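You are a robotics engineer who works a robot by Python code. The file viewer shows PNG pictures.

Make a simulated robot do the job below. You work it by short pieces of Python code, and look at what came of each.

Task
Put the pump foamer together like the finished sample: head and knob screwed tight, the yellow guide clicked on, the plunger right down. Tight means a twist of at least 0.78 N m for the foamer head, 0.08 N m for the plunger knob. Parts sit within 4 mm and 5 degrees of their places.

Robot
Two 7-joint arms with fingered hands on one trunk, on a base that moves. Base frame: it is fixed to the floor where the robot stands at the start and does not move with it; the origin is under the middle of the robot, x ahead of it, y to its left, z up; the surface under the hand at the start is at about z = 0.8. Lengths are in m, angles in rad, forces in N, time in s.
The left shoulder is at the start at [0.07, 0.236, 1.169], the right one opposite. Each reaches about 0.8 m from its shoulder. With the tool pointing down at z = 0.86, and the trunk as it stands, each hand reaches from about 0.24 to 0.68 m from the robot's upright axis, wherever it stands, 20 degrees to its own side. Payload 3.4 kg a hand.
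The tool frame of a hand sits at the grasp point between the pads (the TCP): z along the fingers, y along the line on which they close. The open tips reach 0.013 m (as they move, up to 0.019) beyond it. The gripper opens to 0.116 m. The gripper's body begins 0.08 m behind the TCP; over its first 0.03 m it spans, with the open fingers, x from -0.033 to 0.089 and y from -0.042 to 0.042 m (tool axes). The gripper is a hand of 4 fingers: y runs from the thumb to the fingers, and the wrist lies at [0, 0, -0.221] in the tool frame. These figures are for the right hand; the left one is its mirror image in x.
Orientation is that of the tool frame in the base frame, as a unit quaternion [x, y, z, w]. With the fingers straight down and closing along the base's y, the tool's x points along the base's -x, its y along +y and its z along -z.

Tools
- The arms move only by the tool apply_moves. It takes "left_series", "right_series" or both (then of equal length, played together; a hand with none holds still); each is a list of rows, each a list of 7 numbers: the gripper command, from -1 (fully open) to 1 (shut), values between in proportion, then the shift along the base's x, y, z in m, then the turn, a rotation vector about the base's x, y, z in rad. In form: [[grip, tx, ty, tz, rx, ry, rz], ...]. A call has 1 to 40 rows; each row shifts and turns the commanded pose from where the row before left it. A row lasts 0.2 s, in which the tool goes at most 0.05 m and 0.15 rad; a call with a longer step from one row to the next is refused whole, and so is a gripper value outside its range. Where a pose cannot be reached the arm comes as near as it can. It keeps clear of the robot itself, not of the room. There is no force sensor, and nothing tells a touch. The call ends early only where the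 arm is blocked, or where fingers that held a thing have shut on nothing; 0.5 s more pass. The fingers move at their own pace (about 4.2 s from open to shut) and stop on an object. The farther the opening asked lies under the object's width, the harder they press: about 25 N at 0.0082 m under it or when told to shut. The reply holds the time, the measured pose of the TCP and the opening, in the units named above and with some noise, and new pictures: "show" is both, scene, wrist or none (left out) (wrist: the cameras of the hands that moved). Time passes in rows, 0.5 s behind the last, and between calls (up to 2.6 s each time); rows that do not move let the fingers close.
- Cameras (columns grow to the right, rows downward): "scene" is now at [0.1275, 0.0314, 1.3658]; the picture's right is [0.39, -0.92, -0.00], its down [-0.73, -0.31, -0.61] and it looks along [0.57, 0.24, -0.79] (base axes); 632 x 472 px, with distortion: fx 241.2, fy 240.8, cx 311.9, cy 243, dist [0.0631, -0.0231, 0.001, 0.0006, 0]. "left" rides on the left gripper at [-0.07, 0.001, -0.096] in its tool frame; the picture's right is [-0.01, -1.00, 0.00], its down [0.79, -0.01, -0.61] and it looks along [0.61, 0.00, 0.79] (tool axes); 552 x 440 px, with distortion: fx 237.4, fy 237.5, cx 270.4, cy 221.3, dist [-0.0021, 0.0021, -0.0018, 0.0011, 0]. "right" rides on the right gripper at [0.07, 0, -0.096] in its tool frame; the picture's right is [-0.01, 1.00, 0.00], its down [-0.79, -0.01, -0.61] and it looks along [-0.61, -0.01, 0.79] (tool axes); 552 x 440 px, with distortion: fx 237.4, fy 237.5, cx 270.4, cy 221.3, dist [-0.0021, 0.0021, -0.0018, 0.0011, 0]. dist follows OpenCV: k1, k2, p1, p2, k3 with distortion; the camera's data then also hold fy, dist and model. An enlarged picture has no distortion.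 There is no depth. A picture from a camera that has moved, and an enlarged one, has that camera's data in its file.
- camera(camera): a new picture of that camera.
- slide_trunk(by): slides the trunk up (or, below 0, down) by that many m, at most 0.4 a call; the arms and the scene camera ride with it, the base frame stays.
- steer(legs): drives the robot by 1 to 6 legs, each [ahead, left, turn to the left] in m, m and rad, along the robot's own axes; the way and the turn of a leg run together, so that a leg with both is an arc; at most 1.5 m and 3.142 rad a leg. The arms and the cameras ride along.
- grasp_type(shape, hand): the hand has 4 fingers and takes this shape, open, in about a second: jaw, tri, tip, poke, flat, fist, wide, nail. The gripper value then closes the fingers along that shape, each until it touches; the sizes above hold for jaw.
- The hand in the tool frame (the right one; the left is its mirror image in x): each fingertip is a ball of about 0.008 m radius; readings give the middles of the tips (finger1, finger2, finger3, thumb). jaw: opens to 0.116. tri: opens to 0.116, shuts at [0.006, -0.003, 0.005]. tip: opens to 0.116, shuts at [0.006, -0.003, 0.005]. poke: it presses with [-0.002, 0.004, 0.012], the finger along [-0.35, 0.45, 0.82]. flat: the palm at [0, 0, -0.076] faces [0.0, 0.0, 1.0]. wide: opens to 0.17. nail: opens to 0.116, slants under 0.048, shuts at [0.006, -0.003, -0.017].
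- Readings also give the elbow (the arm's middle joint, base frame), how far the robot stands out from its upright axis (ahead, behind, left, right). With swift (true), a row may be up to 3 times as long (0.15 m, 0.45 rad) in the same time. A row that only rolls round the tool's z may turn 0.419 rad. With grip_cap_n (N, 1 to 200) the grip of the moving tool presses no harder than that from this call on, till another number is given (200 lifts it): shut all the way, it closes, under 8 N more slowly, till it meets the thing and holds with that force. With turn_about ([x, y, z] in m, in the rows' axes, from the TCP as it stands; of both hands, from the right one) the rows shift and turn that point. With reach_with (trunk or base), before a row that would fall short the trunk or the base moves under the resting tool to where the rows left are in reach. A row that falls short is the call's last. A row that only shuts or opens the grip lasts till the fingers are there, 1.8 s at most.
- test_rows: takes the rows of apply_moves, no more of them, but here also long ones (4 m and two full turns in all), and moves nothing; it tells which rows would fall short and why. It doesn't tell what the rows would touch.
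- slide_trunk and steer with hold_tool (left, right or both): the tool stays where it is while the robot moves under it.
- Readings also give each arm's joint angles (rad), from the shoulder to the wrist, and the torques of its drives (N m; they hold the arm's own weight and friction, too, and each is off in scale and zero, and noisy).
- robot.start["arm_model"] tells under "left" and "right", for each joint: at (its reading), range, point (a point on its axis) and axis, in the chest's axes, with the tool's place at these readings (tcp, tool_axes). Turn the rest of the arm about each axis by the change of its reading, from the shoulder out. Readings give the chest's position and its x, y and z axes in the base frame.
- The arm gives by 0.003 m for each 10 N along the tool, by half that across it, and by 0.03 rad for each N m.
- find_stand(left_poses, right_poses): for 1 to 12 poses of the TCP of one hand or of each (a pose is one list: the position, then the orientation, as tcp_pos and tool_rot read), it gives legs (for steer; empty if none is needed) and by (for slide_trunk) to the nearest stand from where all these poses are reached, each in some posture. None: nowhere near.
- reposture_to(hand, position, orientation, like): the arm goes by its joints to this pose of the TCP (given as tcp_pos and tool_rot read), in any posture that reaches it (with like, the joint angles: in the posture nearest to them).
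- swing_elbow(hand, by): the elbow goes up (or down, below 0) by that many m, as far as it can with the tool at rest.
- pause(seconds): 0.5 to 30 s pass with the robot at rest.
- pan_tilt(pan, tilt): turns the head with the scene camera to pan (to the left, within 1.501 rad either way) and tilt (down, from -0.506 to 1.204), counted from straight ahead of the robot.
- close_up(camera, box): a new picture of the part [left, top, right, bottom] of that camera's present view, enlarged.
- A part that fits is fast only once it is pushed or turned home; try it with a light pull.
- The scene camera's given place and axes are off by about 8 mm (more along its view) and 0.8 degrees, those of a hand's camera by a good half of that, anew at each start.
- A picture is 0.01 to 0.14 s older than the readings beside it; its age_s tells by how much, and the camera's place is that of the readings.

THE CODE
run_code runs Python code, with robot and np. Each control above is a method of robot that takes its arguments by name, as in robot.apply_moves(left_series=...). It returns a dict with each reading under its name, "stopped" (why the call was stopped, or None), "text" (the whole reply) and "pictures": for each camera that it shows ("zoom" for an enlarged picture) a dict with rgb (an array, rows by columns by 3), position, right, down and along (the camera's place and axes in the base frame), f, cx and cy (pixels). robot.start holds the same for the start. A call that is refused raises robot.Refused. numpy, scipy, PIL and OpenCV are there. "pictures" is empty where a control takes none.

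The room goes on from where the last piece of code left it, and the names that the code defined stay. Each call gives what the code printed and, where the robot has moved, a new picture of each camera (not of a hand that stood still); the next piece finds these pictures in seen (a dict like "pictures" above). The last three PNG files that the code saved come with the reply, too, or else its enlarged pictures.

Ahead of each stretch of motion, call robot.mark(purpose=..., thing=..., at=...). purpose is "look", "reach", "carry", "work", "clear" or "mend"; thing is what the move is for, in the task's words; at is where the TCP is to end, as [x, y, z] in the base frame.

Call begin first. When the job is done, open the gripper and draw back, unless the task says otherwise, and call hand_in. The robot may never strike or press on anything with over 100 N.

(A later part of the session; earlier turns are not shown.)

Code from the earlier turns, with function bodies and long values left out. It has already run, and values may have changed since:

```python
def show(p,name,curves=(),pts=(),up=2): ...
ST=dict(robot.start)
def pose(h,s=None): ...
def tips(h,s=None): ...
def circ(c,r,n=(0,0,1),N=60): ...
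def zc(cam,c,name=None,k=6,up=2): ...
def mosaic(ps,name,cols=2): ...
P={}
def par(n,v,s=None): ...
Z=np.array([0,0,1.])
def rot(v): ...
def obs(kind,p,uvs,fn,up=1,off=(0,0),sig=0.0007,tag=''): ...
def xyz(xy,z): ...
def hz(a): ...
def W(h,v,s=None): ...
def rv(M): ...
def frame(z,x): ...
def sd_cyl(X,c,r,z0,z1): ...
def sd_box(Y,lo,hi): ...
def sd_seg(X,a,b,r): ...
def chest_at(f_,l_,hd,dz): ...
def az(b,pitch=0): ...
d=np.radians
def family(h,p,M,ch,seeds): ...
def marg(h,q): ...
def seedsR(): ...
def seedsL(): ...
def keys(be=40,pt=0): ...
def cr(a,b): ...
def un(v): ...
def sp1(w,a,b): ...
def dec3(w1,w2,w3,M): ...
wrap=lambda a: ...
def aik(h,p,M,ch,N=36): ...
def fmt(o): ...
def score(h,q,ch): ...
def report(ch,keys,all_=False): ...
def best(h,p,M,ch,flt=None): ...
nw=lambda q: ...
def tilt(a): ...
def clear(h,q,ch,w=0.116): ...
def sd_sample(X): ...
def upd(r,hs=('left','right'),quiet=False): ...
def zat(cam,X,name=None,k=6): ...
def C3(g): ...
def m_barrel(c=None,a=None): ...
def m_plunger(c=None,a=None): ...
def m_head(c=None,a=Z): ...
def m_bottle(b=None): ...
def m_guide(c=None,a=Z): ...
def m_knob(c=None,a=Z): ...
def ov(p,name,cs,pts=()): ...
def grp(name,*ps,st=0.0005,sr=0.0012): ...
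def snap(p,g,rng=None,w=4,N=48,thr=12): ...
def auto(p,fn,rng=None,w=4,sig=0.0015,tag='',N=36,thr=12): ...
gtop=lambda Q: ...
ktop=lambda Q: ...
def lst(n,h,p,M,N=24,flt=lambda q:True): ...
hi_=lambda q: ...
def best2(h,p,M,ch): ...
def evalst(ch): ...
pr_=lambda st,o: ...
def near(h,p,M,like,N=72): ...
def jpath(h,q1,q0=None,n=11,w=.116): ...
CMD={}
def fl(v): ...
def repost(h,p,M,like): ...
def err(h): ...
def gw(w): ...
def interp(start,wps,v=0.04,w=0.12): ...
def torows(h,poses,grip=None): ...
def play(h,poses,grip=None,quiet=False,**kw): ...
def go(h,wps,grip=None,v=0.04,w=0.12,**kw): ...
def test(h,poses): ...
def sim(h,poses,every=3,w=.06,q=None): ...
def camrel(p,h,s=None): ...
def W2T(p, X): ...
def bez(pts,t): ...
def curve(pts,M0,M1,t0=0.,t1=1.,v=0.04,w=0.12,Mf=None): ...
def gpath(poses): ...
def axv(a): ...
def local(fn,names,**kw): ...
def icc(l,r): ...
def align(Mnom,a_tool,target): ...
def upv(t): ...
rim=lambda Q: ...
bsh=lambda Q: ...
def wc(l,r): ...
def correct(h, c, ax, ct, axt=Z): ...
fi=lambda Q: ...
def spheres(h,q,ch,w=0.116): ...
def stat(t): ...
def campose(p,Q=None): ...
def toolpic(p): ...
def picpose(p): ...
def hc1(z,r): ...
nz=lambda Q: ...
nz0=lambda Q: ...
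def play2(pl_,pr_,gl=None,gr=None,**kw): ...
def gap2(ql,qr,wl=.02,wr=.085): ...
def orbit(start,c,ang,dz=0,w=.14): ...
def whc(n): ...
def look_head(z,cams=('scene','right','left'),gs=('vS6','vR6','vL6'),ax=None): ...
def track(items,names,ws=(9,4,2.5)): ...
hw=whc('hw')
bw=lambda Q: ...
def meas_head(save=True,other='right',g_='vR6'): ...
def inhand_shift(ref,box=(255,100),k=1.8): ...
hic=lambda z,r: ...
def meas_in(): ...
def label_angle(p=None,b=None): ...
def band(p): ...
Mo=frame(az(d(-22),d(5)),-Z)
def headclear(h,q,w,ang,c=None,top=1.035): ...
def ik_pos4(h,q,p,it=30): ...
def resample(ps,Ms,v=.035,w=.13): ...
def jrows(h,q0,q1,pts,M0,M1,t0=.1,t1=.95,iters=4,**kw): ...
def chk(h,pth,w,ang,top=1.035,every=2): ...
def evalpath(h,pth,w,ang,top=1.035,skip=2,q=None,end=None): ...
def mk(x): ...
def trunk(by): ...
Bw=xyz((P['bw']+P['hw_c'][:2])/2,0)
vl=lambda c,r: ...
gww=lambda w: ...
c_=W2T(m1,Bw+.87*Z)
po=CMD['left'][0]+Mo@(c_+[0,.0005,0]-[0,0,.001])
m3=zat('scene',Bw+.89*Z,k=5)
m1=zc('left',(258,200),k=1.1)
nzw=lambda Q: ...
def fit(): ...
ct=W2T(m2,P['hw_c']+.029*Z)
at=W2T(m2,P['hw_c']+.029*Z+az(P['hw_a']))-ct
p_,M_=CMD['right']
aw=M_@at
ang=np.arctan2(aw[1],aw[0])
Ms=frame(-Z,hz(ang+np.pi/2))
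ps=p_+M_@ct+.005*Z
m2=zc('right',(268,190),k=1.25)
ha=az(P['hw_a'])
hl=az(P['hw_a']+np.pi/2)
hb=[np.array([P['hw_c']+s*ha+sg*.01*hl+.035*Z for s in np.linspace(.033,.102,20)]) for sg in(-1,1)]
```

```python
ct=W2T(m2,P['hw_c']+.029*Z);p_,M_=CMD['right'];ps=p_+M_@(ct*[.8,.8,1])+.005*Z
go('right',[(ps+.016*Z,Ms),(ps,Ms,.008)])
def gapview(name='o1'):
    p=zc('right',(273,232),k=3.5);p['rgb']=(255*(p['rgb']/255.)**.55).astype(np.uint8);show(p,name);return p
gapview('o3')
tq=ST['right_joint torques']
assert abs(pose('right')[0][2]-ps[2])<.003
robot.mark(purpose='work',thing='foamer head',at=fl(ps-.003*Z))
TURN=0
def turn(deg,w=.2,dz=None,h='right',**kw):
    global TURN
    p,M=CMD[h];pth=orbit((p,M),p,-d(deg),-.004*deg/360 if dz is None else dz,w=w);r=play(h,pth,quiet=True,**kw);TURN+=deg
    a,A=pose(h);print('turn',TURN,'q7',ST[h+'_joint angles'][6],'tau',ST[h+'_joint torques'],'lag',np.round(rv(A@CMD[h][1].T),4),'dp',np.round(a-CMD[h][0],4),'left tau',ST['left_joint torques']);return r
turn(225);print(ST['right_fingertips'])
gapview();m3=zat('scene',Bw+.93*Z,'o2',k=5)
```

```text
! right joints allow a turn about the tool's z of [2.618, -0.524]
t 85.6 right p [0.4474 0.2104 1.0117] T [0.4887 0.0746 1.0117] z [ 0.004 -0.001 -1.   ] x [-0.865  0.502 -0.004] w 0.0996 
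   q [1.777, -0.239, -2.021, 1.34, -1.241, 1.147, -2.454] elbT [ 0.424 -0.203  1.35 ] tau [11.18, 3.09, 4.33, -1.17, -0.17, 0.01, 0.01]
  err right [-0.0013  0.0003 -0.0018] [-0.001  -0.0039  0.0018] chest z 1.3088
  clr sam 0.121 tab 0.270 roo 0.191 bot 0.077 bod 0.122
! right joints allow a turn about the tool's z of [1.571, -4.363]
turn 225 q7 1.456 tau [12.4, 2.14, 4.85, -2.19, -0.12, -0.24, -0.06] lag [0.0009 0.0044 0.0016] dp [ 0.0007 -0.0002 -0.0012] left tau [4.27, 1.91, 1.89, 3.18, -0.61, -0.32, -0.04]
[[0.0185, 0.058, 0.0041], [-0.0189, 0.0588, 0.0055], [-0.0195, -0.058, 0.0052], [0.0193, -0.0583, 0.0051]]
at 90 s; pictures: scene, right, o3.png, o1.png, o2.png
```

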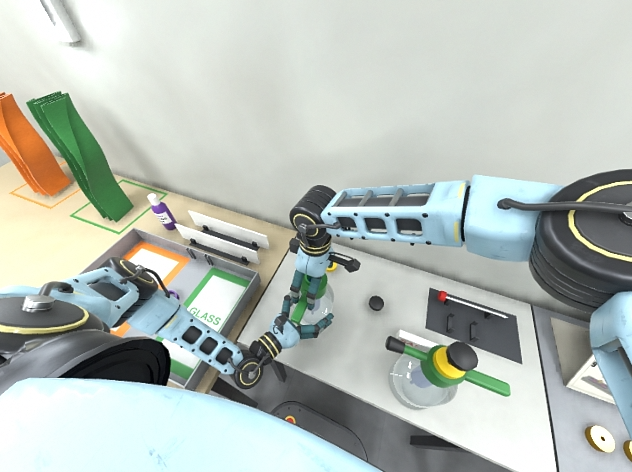

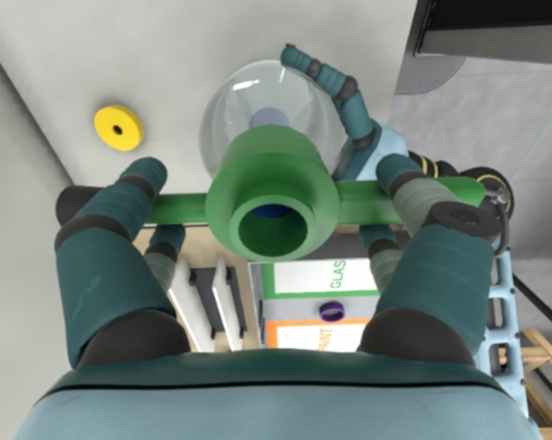

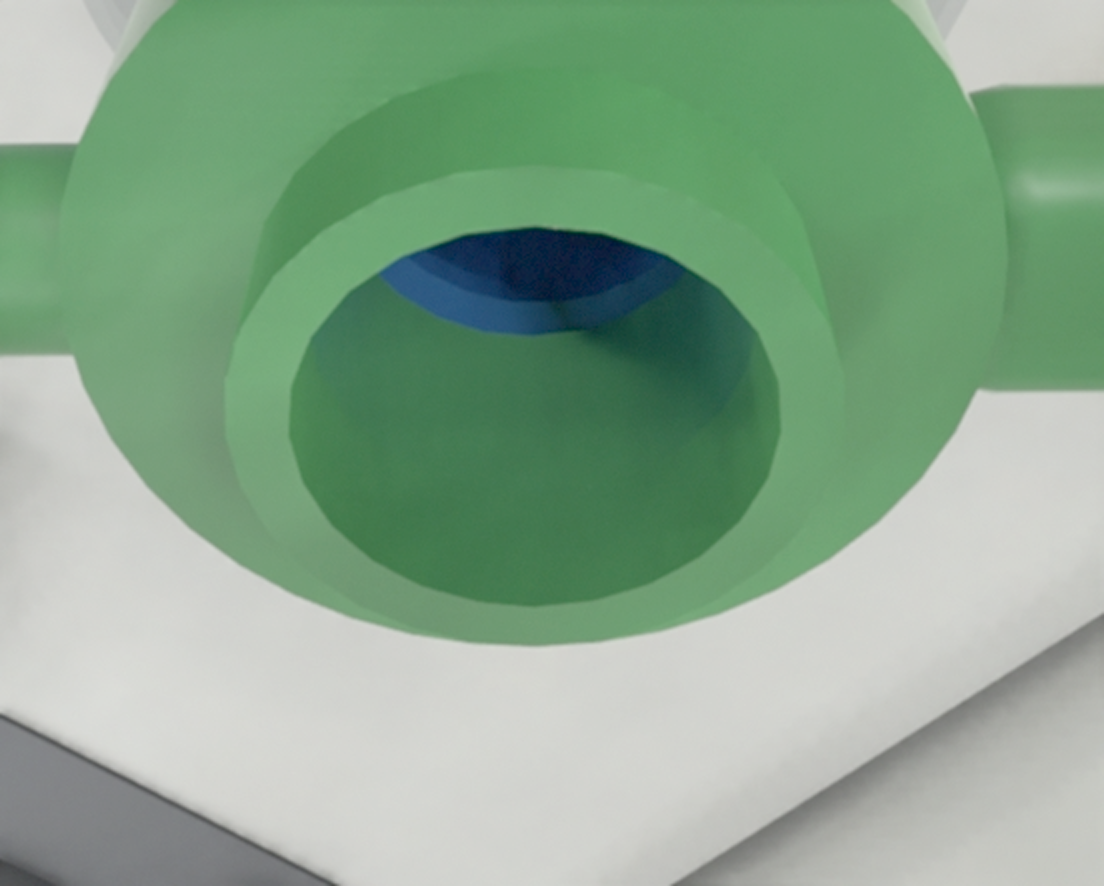

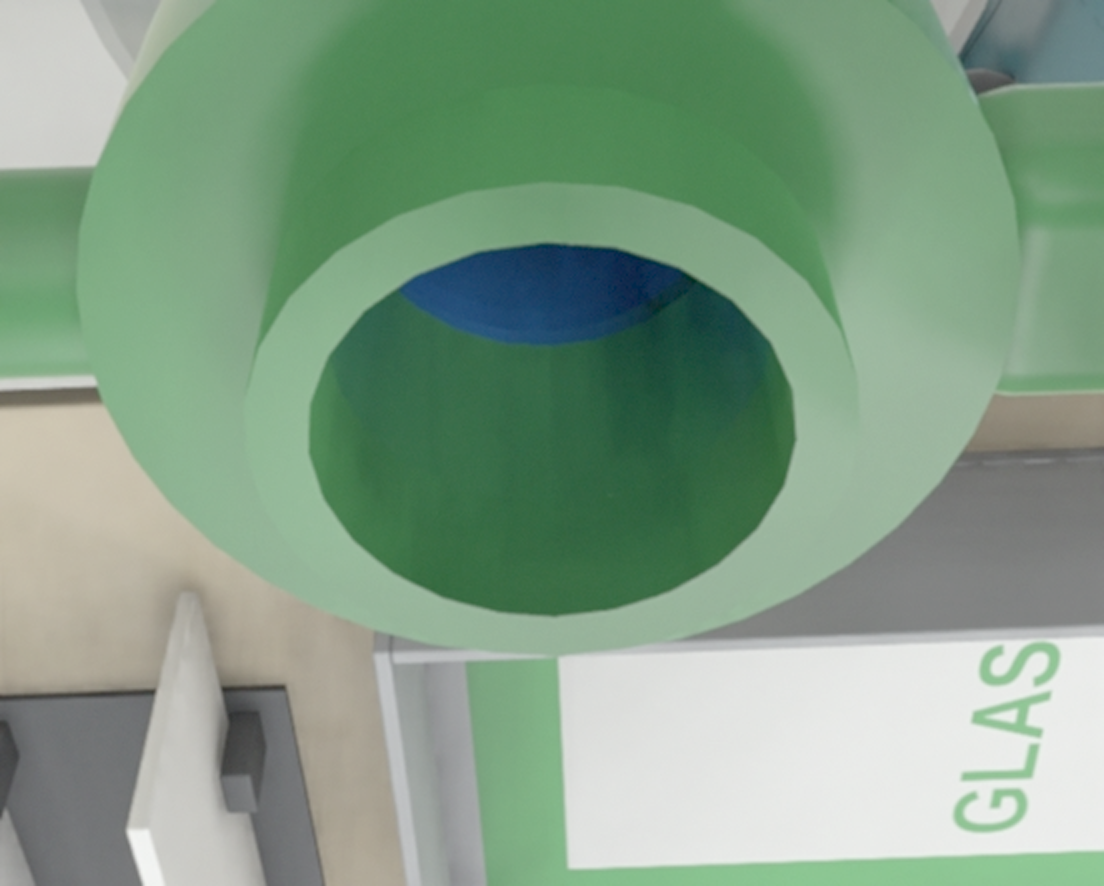

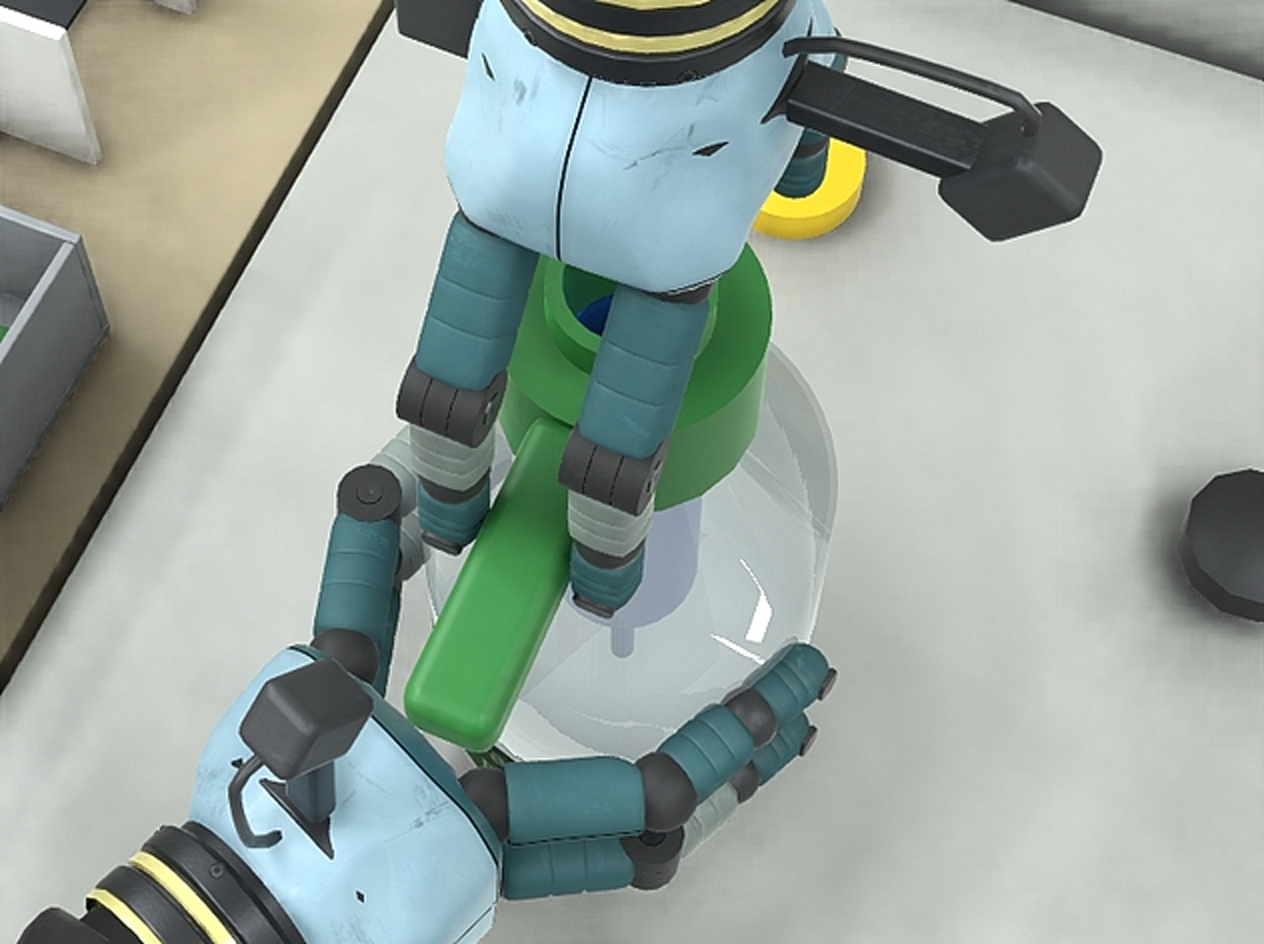

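```python
for a in (50,18,16):
    turn(a,w=.12)
    if abs(ST['right_joint torques'][6]+.06)>.2: break
print(ST['right_fingertips'])
gapview();m3=zat('scene',Bw+.93*Z,'o2',k=5)
```

```text
! right joints allow a turn about the tool's z of [0.698, -5.236]
turn 275 q7 2.325 tau [12.55, 2.74, 4.76, -1.82, -0.21, -0.17, 0.04] lag [-0.0027  0.0009 -0.0027] dp [ 0.0004  0.0002 -0.0008] left tau [3.87, 2.73, 1.83, 3.38, -0.65, -0.49, 0.01]
! right joints allow a turn about the tool's z of [0.349, -5.585]
turn 293 q7 2.63 tau [12.91, 3.19, 4.29, -2.27, -0.26, -0.08, 0.04] lag [-0.0051 -0.0038  0.0011] dp [-0.0008 -0.0009 -0.0009] left tau [4.12, 3.21, 1.74, 3.46, -0.44, -0.47, 0.02]
! right joints allow a turn about the tool's z of [0.175, -5.934]
turn 309 q7 2.892 tau [11.48, 3.33, 3.88, -2.46, -0.23, 0.07, -0.04] lag [-0.002  -0.0004  0.0056] dp [-0.0008 -0.0006 -0.0012] left tau [3.96, 2.68, 1.83, 3.35, -0.6, -0.6, 0.06]
[[0.0181, 0.0571, 0.0051], [-0.0189, 0.0588, 0.0055], [-0.0195, -0.058, 0.0052], [0.0193, -0.0583, 0.0051]]
at 95 s; pictures: scene, right, o1.png, o2.png
```

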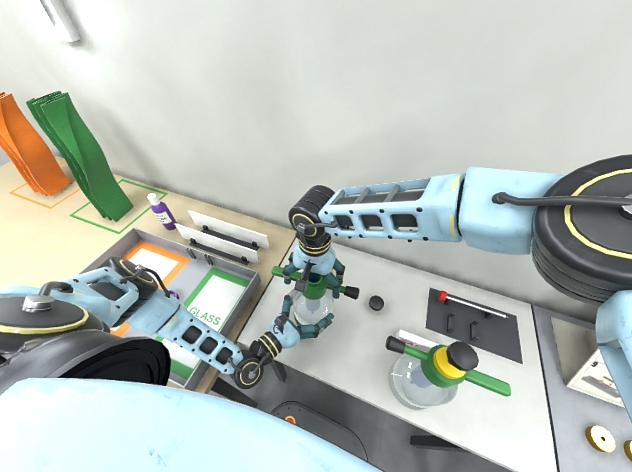

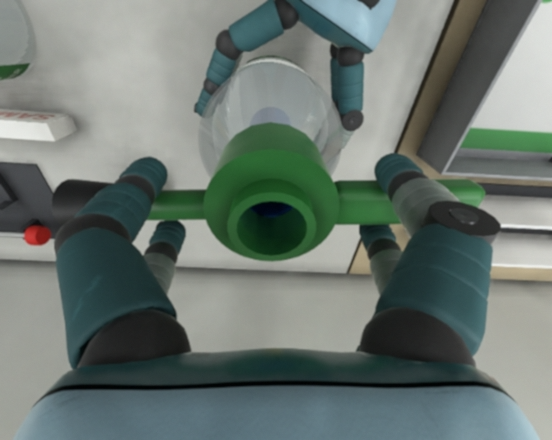

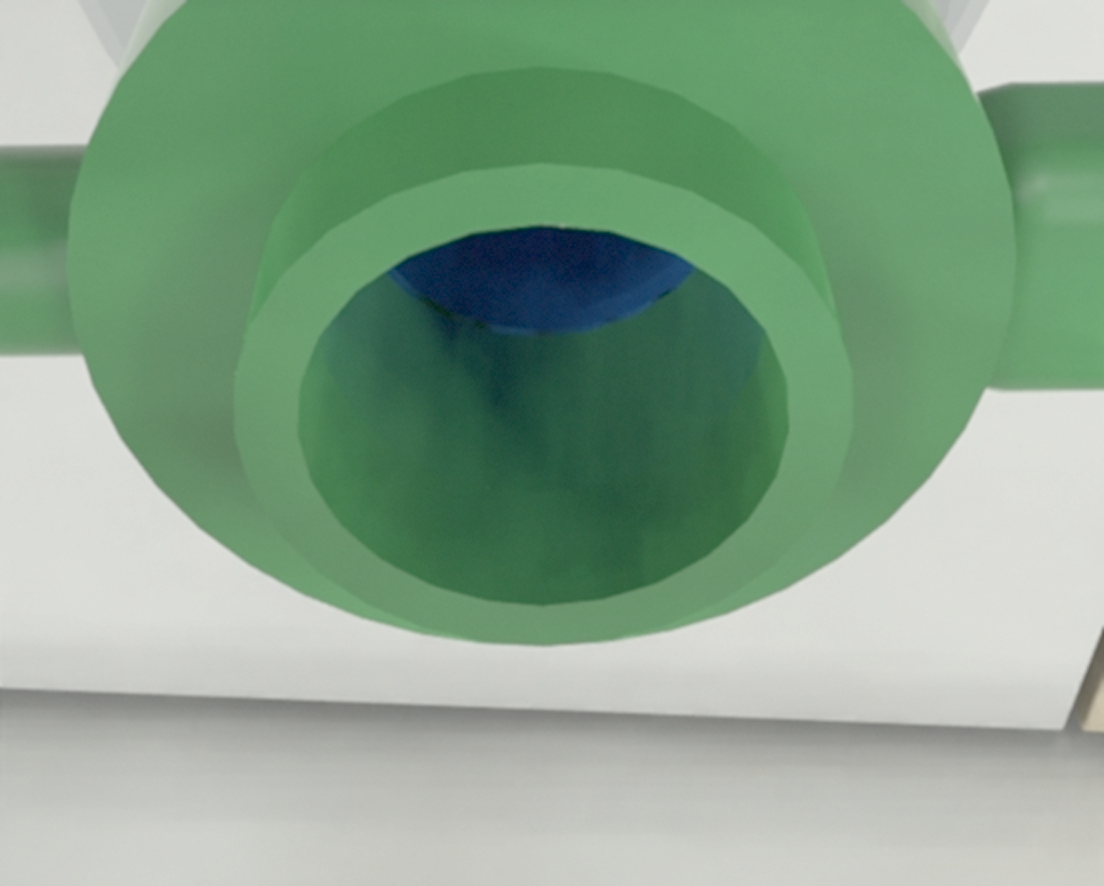

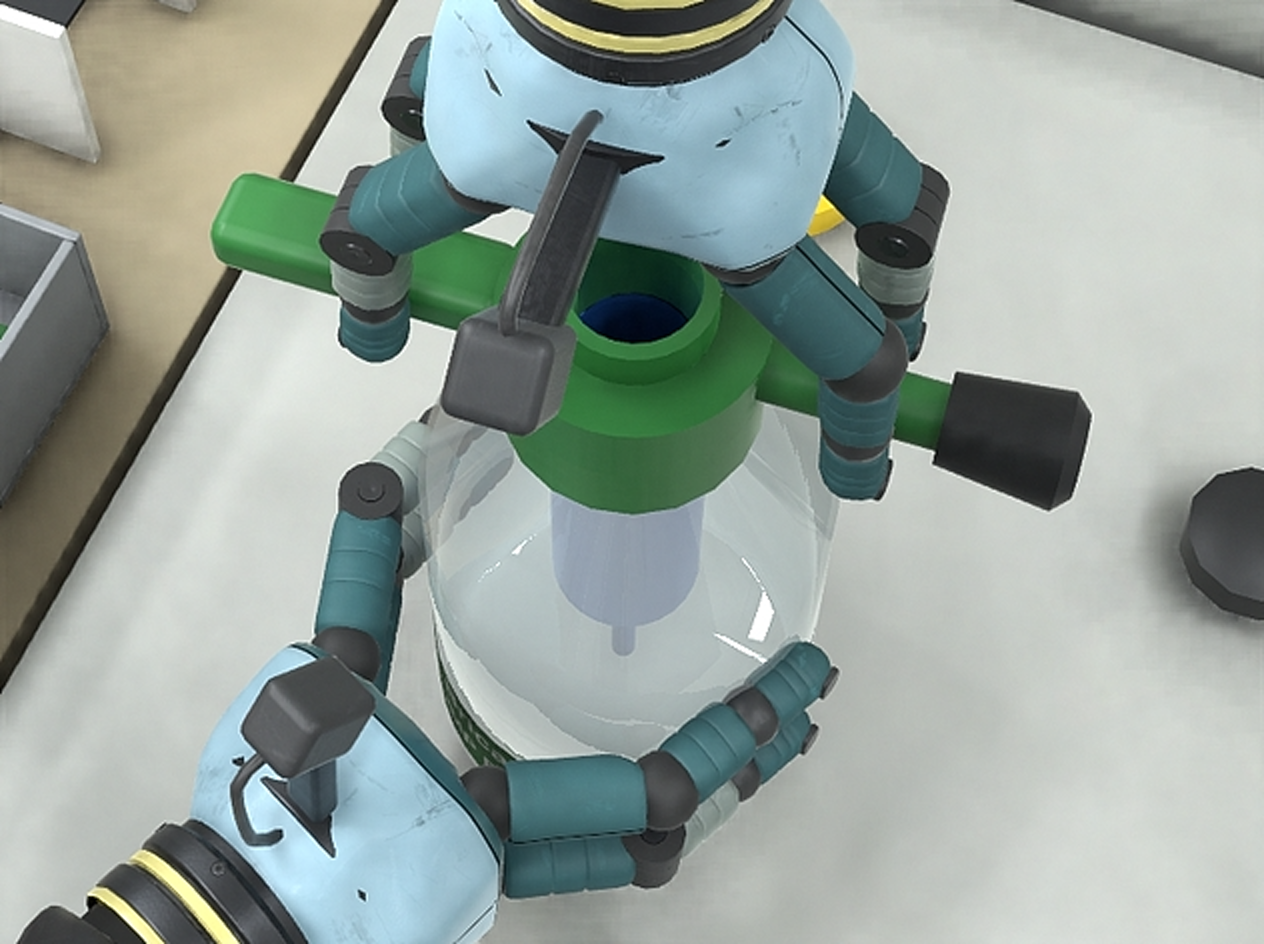

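```python
p_,M_=CMD['right'];robot.mark(purpose='work',thing='foamer head',at=fl(p_))
M_=rot([0,0,d(1.5)])@M_
pth=[(p_+.006*Z,M_),(p_+.025*Z,M_)]+orbit((p_+.025*Z,M_),p_,np.pi,0,w=.36)
play('right',pth)
def head_in_right(name='o2'):
    m2=zc('right',(268,190),k=1.25);a,A=picpose(m2);P['hw_c']=xyz(a,.9745)
    e=track([(m2,hw('h_top','h_ri'),None,.002),(m2,hw('h_cap','h_R'),[(-160,-120),(-60,-20)],.002)],['hw_c'],(7,4,2.5));ct=W2T(m2,P['hw_c']+.029*Z);print(e,P['hw_c'],ct)
    ha=A[:,1];hl=A[:,0];hb=[np.array([P['hw_c']-s*ha+sg*.01*hl+.035*Z for s in np.linspace(.033,.102,20)]) for sg in(-1,1)]+[np.array([P['hw_c']+s*ha+.030*Z for s in np.linspace(.033,.102,20)])]
    ov(m2,name,m_head(P['hw_c'])+hb);return ct
ct=head_in_right()
```

```text
! right joints allow a turn about the tool's z of [3.316, -2.793]
t 97.5 right p [0.4478 0.2105 1.0332] T [0.4891 0.0746 1.0332] z [-0.003 -0.007 -1.   ] x [ 0.925  0.381 -0.005] w 0.0996 
   q [1.693, -0.183, -1.859, 1.349, -1.381, 1.302, -0.204] elbT [ 0.427 -0.219  1.332] tau [12.01, 1.82, 5.22, -0.68, -0.13, -0.14, -0.06]
  err right [-0.0009  0.0004 -0.0018] [-0.0067  0.0028  0.0018] chest z 1.3084
  clr sam 0.125 tab 0.292 roo 0.201 bot 0.099 bod 0.131
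0.62 [0.4482 0.2099 0.9741] [-0.0004  0.0004  0.0305]
at 97 s; pictures: scene, right, o2.png
```

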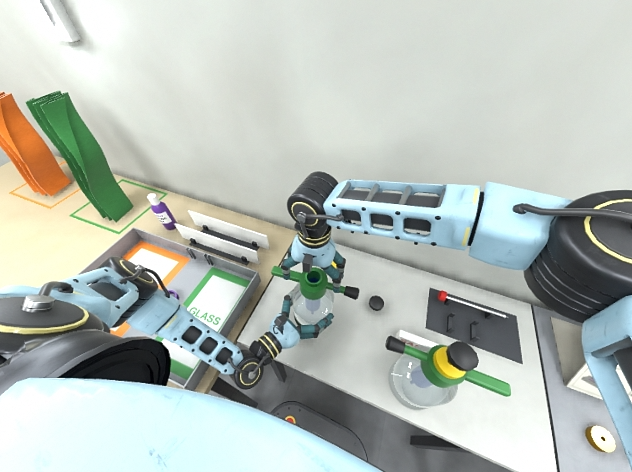

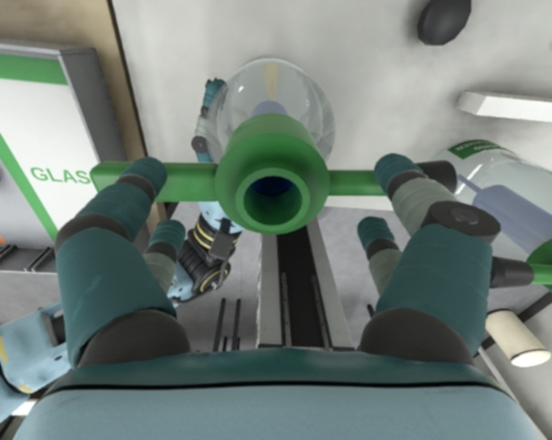

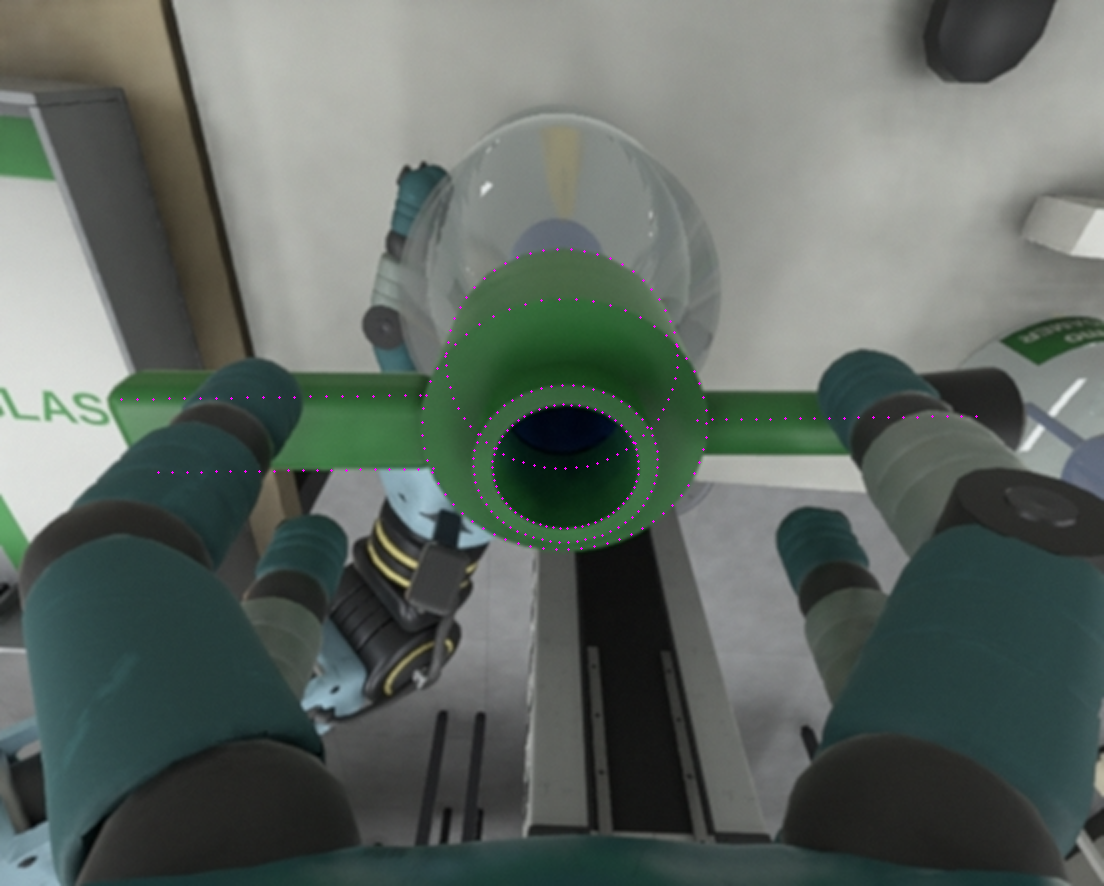

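```python
p_,M_=CMD['right'];M_=rot([0,0,-d(.7)])@M_;ps=p_+M_@(ct*[.8,.8,1])+.005*Z
go('right',[(ps+.016*Z,M_),(ps,M_,.008)]);TURN=308
lab0=zc('left',(255,340),k=2.4)
for a in (14,12,10,10,10,10):
    turn(a,w=.1)
    if abs(ST['right_joint torques'][6]+.04)>.2: break
print(ST['right_fingertips'])
lab1=zc('left',(255,340),k=2.4);mosaic([lab0,lab1],'o1');ct=head_in_right()
```

```text
! right joints allow a turn about the tool's z of [3.316, -2.793]
t 98.5 right p [0.4474 0.2083 1.0068] T [0.4881 0.0726 1.0068] z [-0.003 -0.005 -1.   ] x [ 0.928  0.373 -0.005] w 0.0996 
   q [1.646, -0.195, -1.899, 1.33, -1.408, 1.262, -0.197] elbT [ 0.43  -0.215  1.318] tau [11.53, 1.65, 4.8, -0.14, -0.21, -0.04, -0.04]
  err right [-0.0011 -0.0013 -0.0027] [-0.0047  0.0032  0.0058] chest z 1.3084
  clr sam 0.121 tab 0.266 roo 0.182 bot 0.073 bod 0.131
! right joints allow a turn about the tool's z of [2.967, -2.967]
turn 322 q7 0.052 tau [12.51, 1.14, 5.07, -0.97, -0.25, 0.02, 0.02] lag [-0.002  -0.0001  0.0039] dp [-0.0013 -0.0018 -0.0027] left tau [4.1, 2.17, 1.97, 3.41, -0.58, -0.55, -0.01]
! right joints allow a turn about the tool's z of [2.793, -3.142]
turn 334 q7 0.257 tau [12.52, 2.49, 4.91, -1.11, -0.27, 0.06, -0.07] lag [-0.0059  0.0022  0.0033] dp [-0.0018 -0.0008 -0.0011] left tau [4.11, 2.54, 2.0, 3.46, -0.55, -0.56, 0.02]
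! right joints allow a turn about the tool's z of [2.618, -3.316]
turn 344 q7 0.431 tau [12.73, 1.96, 4.69, -1.13, -0.34, -0.04, 0.03] lag [0.     0.     0.0031] dp [-0.0009  0.0003 -0.0021] left tau [3.94, 2.28, 2.02, 3.2, -0.54, -0.57, 0.04]
! right joints allow a turn about the tool's z of [2.443, -3.491]
turn 354 q7 0.597 tau [12.62, 1.7, 5.0, -1.59, -0.31, 0.02, 0.02] lag [-0.0074  0.0036  0.0053] dp [-0.001   0.0008 -0.0015] left tau [4.15, 2.77, 1.79, 3.21, -0.47, -0.58, 0.04]
! right joints allow a turn about the tool's z of [2.269, -3.665]
turn 364 q7 0.775 tau [13.1, 2.17, 4.72, -1.49, -0.33, 0.08, -0.03] lag [-0.0057  0.0018  0.0023] dp [-0.0002  0.0001 -0.0007] left tau [3.85, 2.86, 1.94, 3.12, -0.47, -0.6, 0.06]
! right joints allow a turn about the tool's z of [2.094, -3.84]
turn 374 q7 0.949 tau [11.87, 1.8, 4.64, -1.63, -0.23, 0.19, -0.07] lag [0.     0.     0.0022] dp [ 0.0005 -0.0009 -0.0032] left tau [4.01, 3.2, 2.0, 3.28, -0.44, -0.68, 0.02]
[[0.0181, 0.0571, 0.0051], [-0.0187, 0.0564, 0.0056], [-0.018, -0.0591, 0.005], [0.0193, -0.0583, 0.0051]]
o1 tile 552 443
0.72 [0.4481 0.2085 0.974 ] [-0.0003 -0.      0.0037]
at 104 s; pictures: scene, right, o1.png, o2.png
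```

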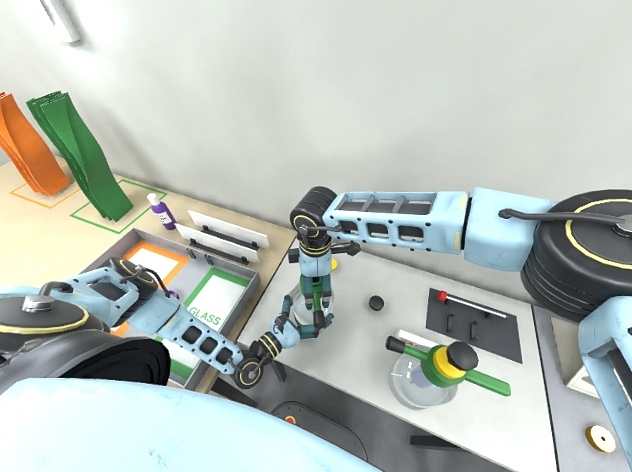

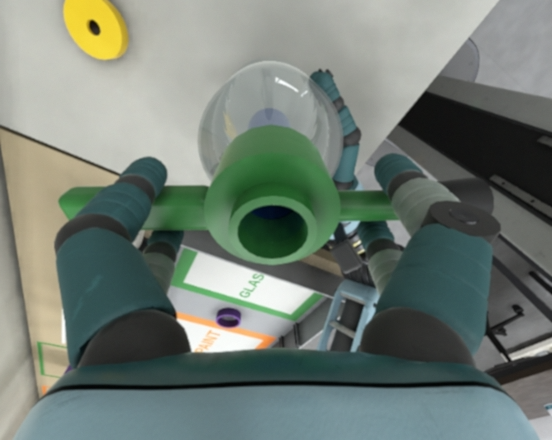

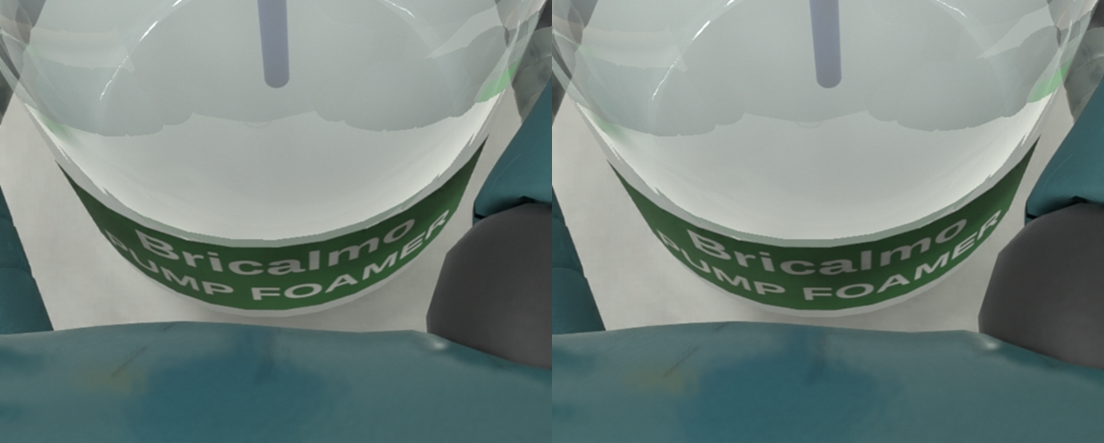

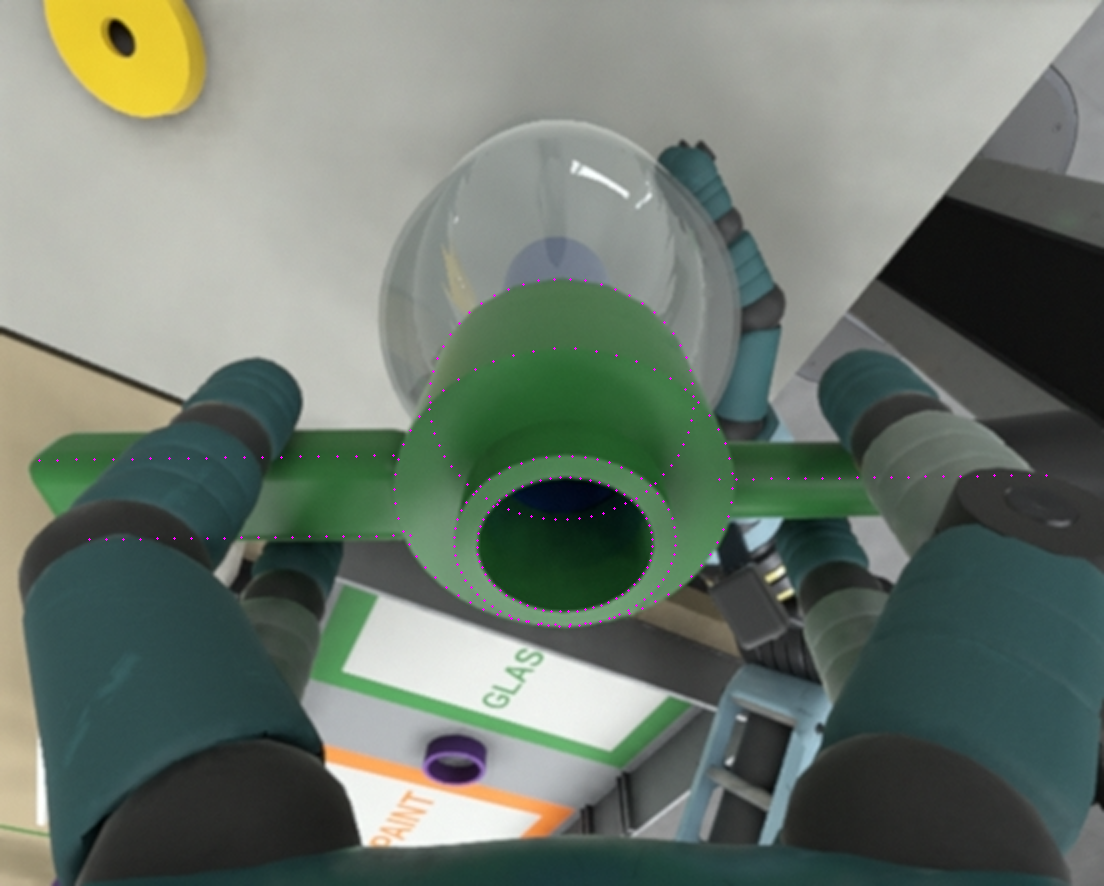

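```python
for a in (26,12,12,12):
    turn(a,w=.1,dz=0)
    if abs(ST['right_joint torques'][6]+.03)>.15: break
print(ST['right_fingertips'])
lab1=zc('left',(255,340),k=2.4);mosaic([lab0,lab1],'o1');ct=head_in_right();gapview('o3');
```

```text
! right joints allow a turn about the tool's z of [1.571, -4.363]
turn 400 q7 1.4 tau [11.7, 1.74, 4.52, -1.28, -0.09, 0.27, -0.04] lag [-0.0016  0.0012 -0.0006] dp [-0.0012  0.0008 -0.0021] left tau [4.12, 3.09, 2.39, 2.56, -0.18, -0.8, 0.08]
! right joints allow a turn about the tool's z of [1.396, -4.538]
turn 412 q7 1.606 tau [12.19, 2.6, 4.45, -1.05, -0.05, 0.4, 0.01] lag [-0.0028 -0.0002  0.0052] dp [-0.0017  0.0012 -0.0027] left tau [4.46, 3.7, 2.42, 2.44, -0.08, -0.87, 0.09]
! right joints allow a turn about the tool's z of [1.222, -4.712]
turn 424 q7 1.803 tau [11.32, 2.56, 4.18, -1.26, 0.23, 0.73, 0.37] lag [-0.0015 -0.0014  0.0136] dp [-0.002   0.0008 -0.0028] left tau [4.56, 5.01, 2.15, 2.11, 0.34, -0.95, 0.27]
[[0.0181, 0.0571, 0.0051], [-0.0187, 0.0564, 0.0056], [-0.0195, -0.058, 0.0054], [0.0193, -0.0583, 0.0051]]
o1 tile 552 443
0.54 [0.448  0.2068 0.9733] [ 0.0017 -0.0002  0.0044]
at 108 s; pictures: scene, right, left, o1.png, o2.png, o3.png
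```

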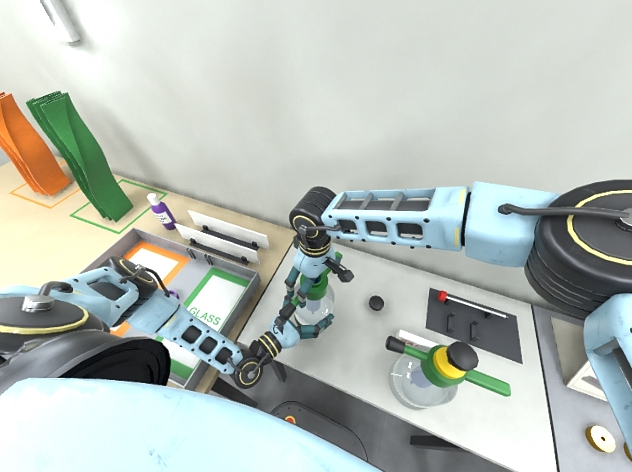

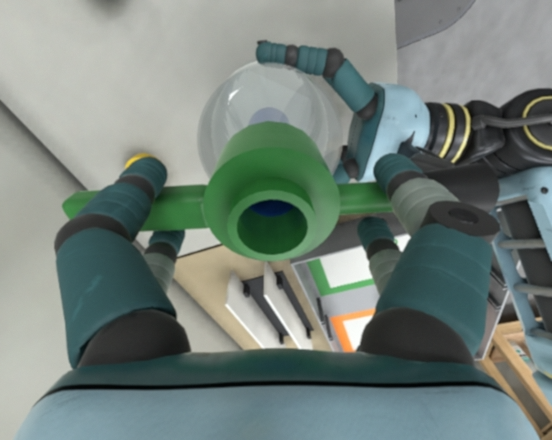

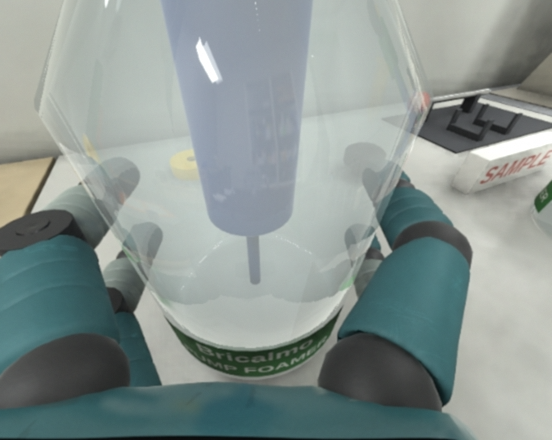

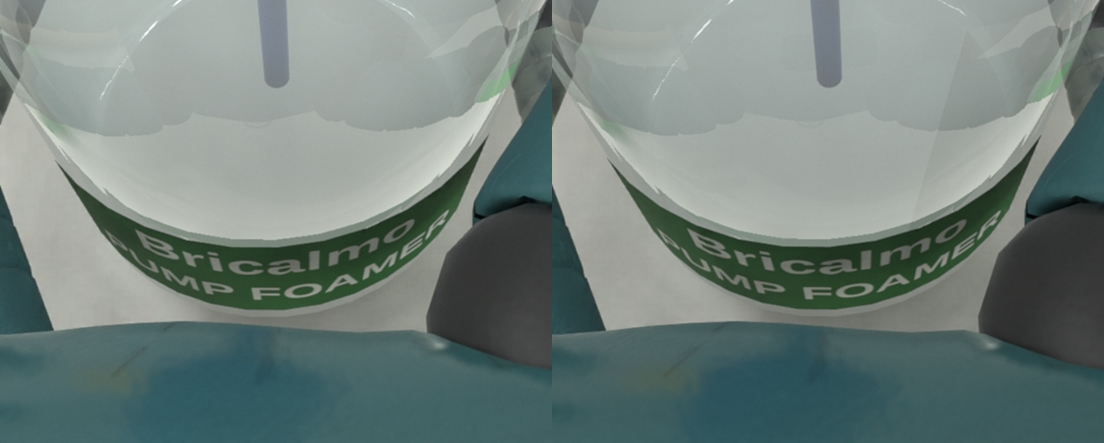

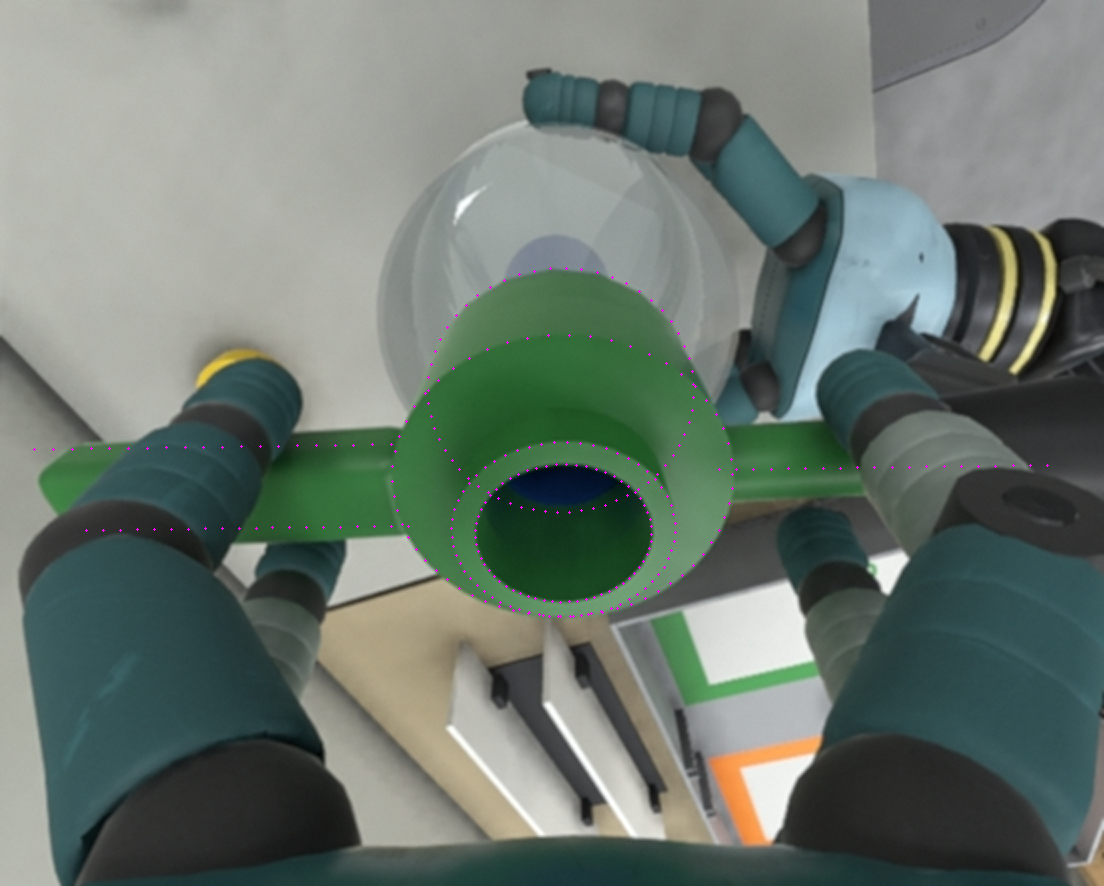

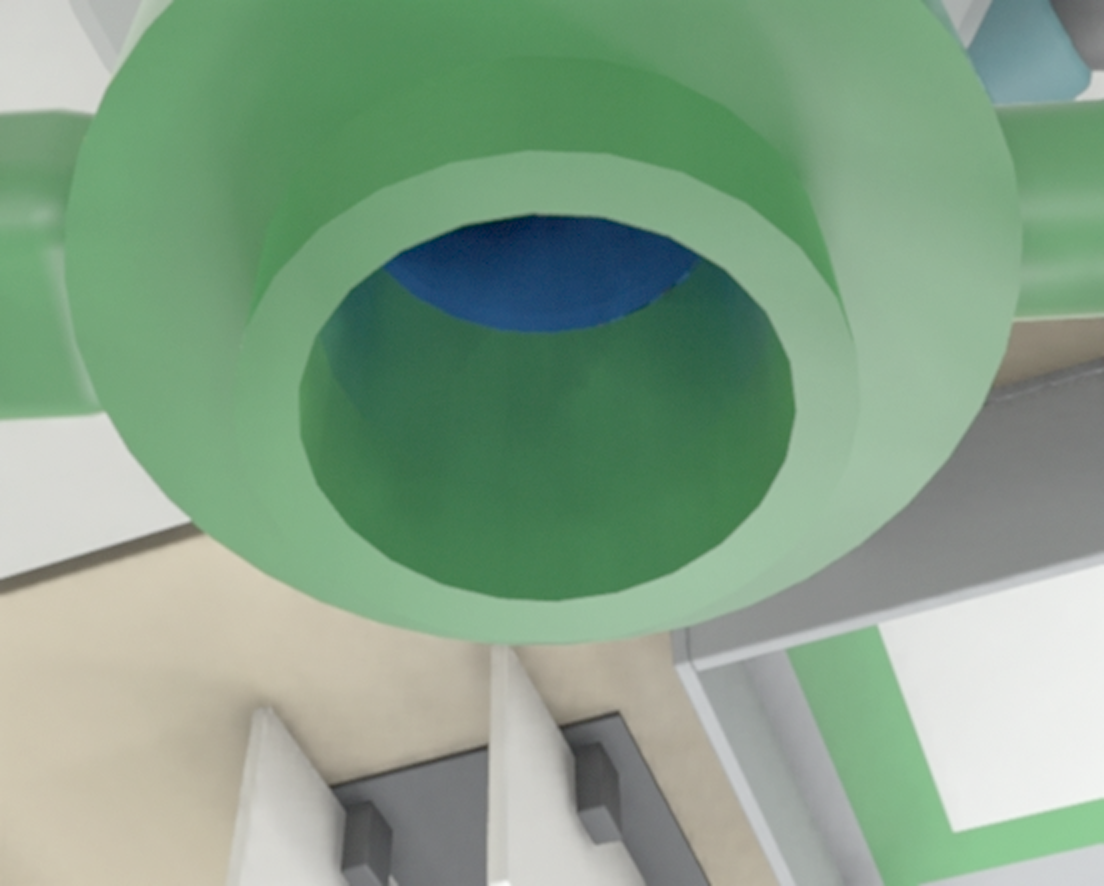

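```python
nzp=P['hw_c']+.030*Z+.1*az(d(160));camtop=W('left',[-.09,0,-.112]);print('nozzle bottom',nzp[2]-.014,'camera top',camtop)
n1=zat('scene',nzp,k=6);n2=zat('right',nzp-.02*Z,k=3.5)
cs=[circ(nzp,.014,az(d(160)))]
ov(n1,'o1',cs,[camtop]);ov(n2,'o2',cs,[camtop])
```

```text
nozzle bottom 0.9892904908448998 camera top [0.3433 0.2194 0.9695]
at 108 s; pictures: o1.png, o2.png
```

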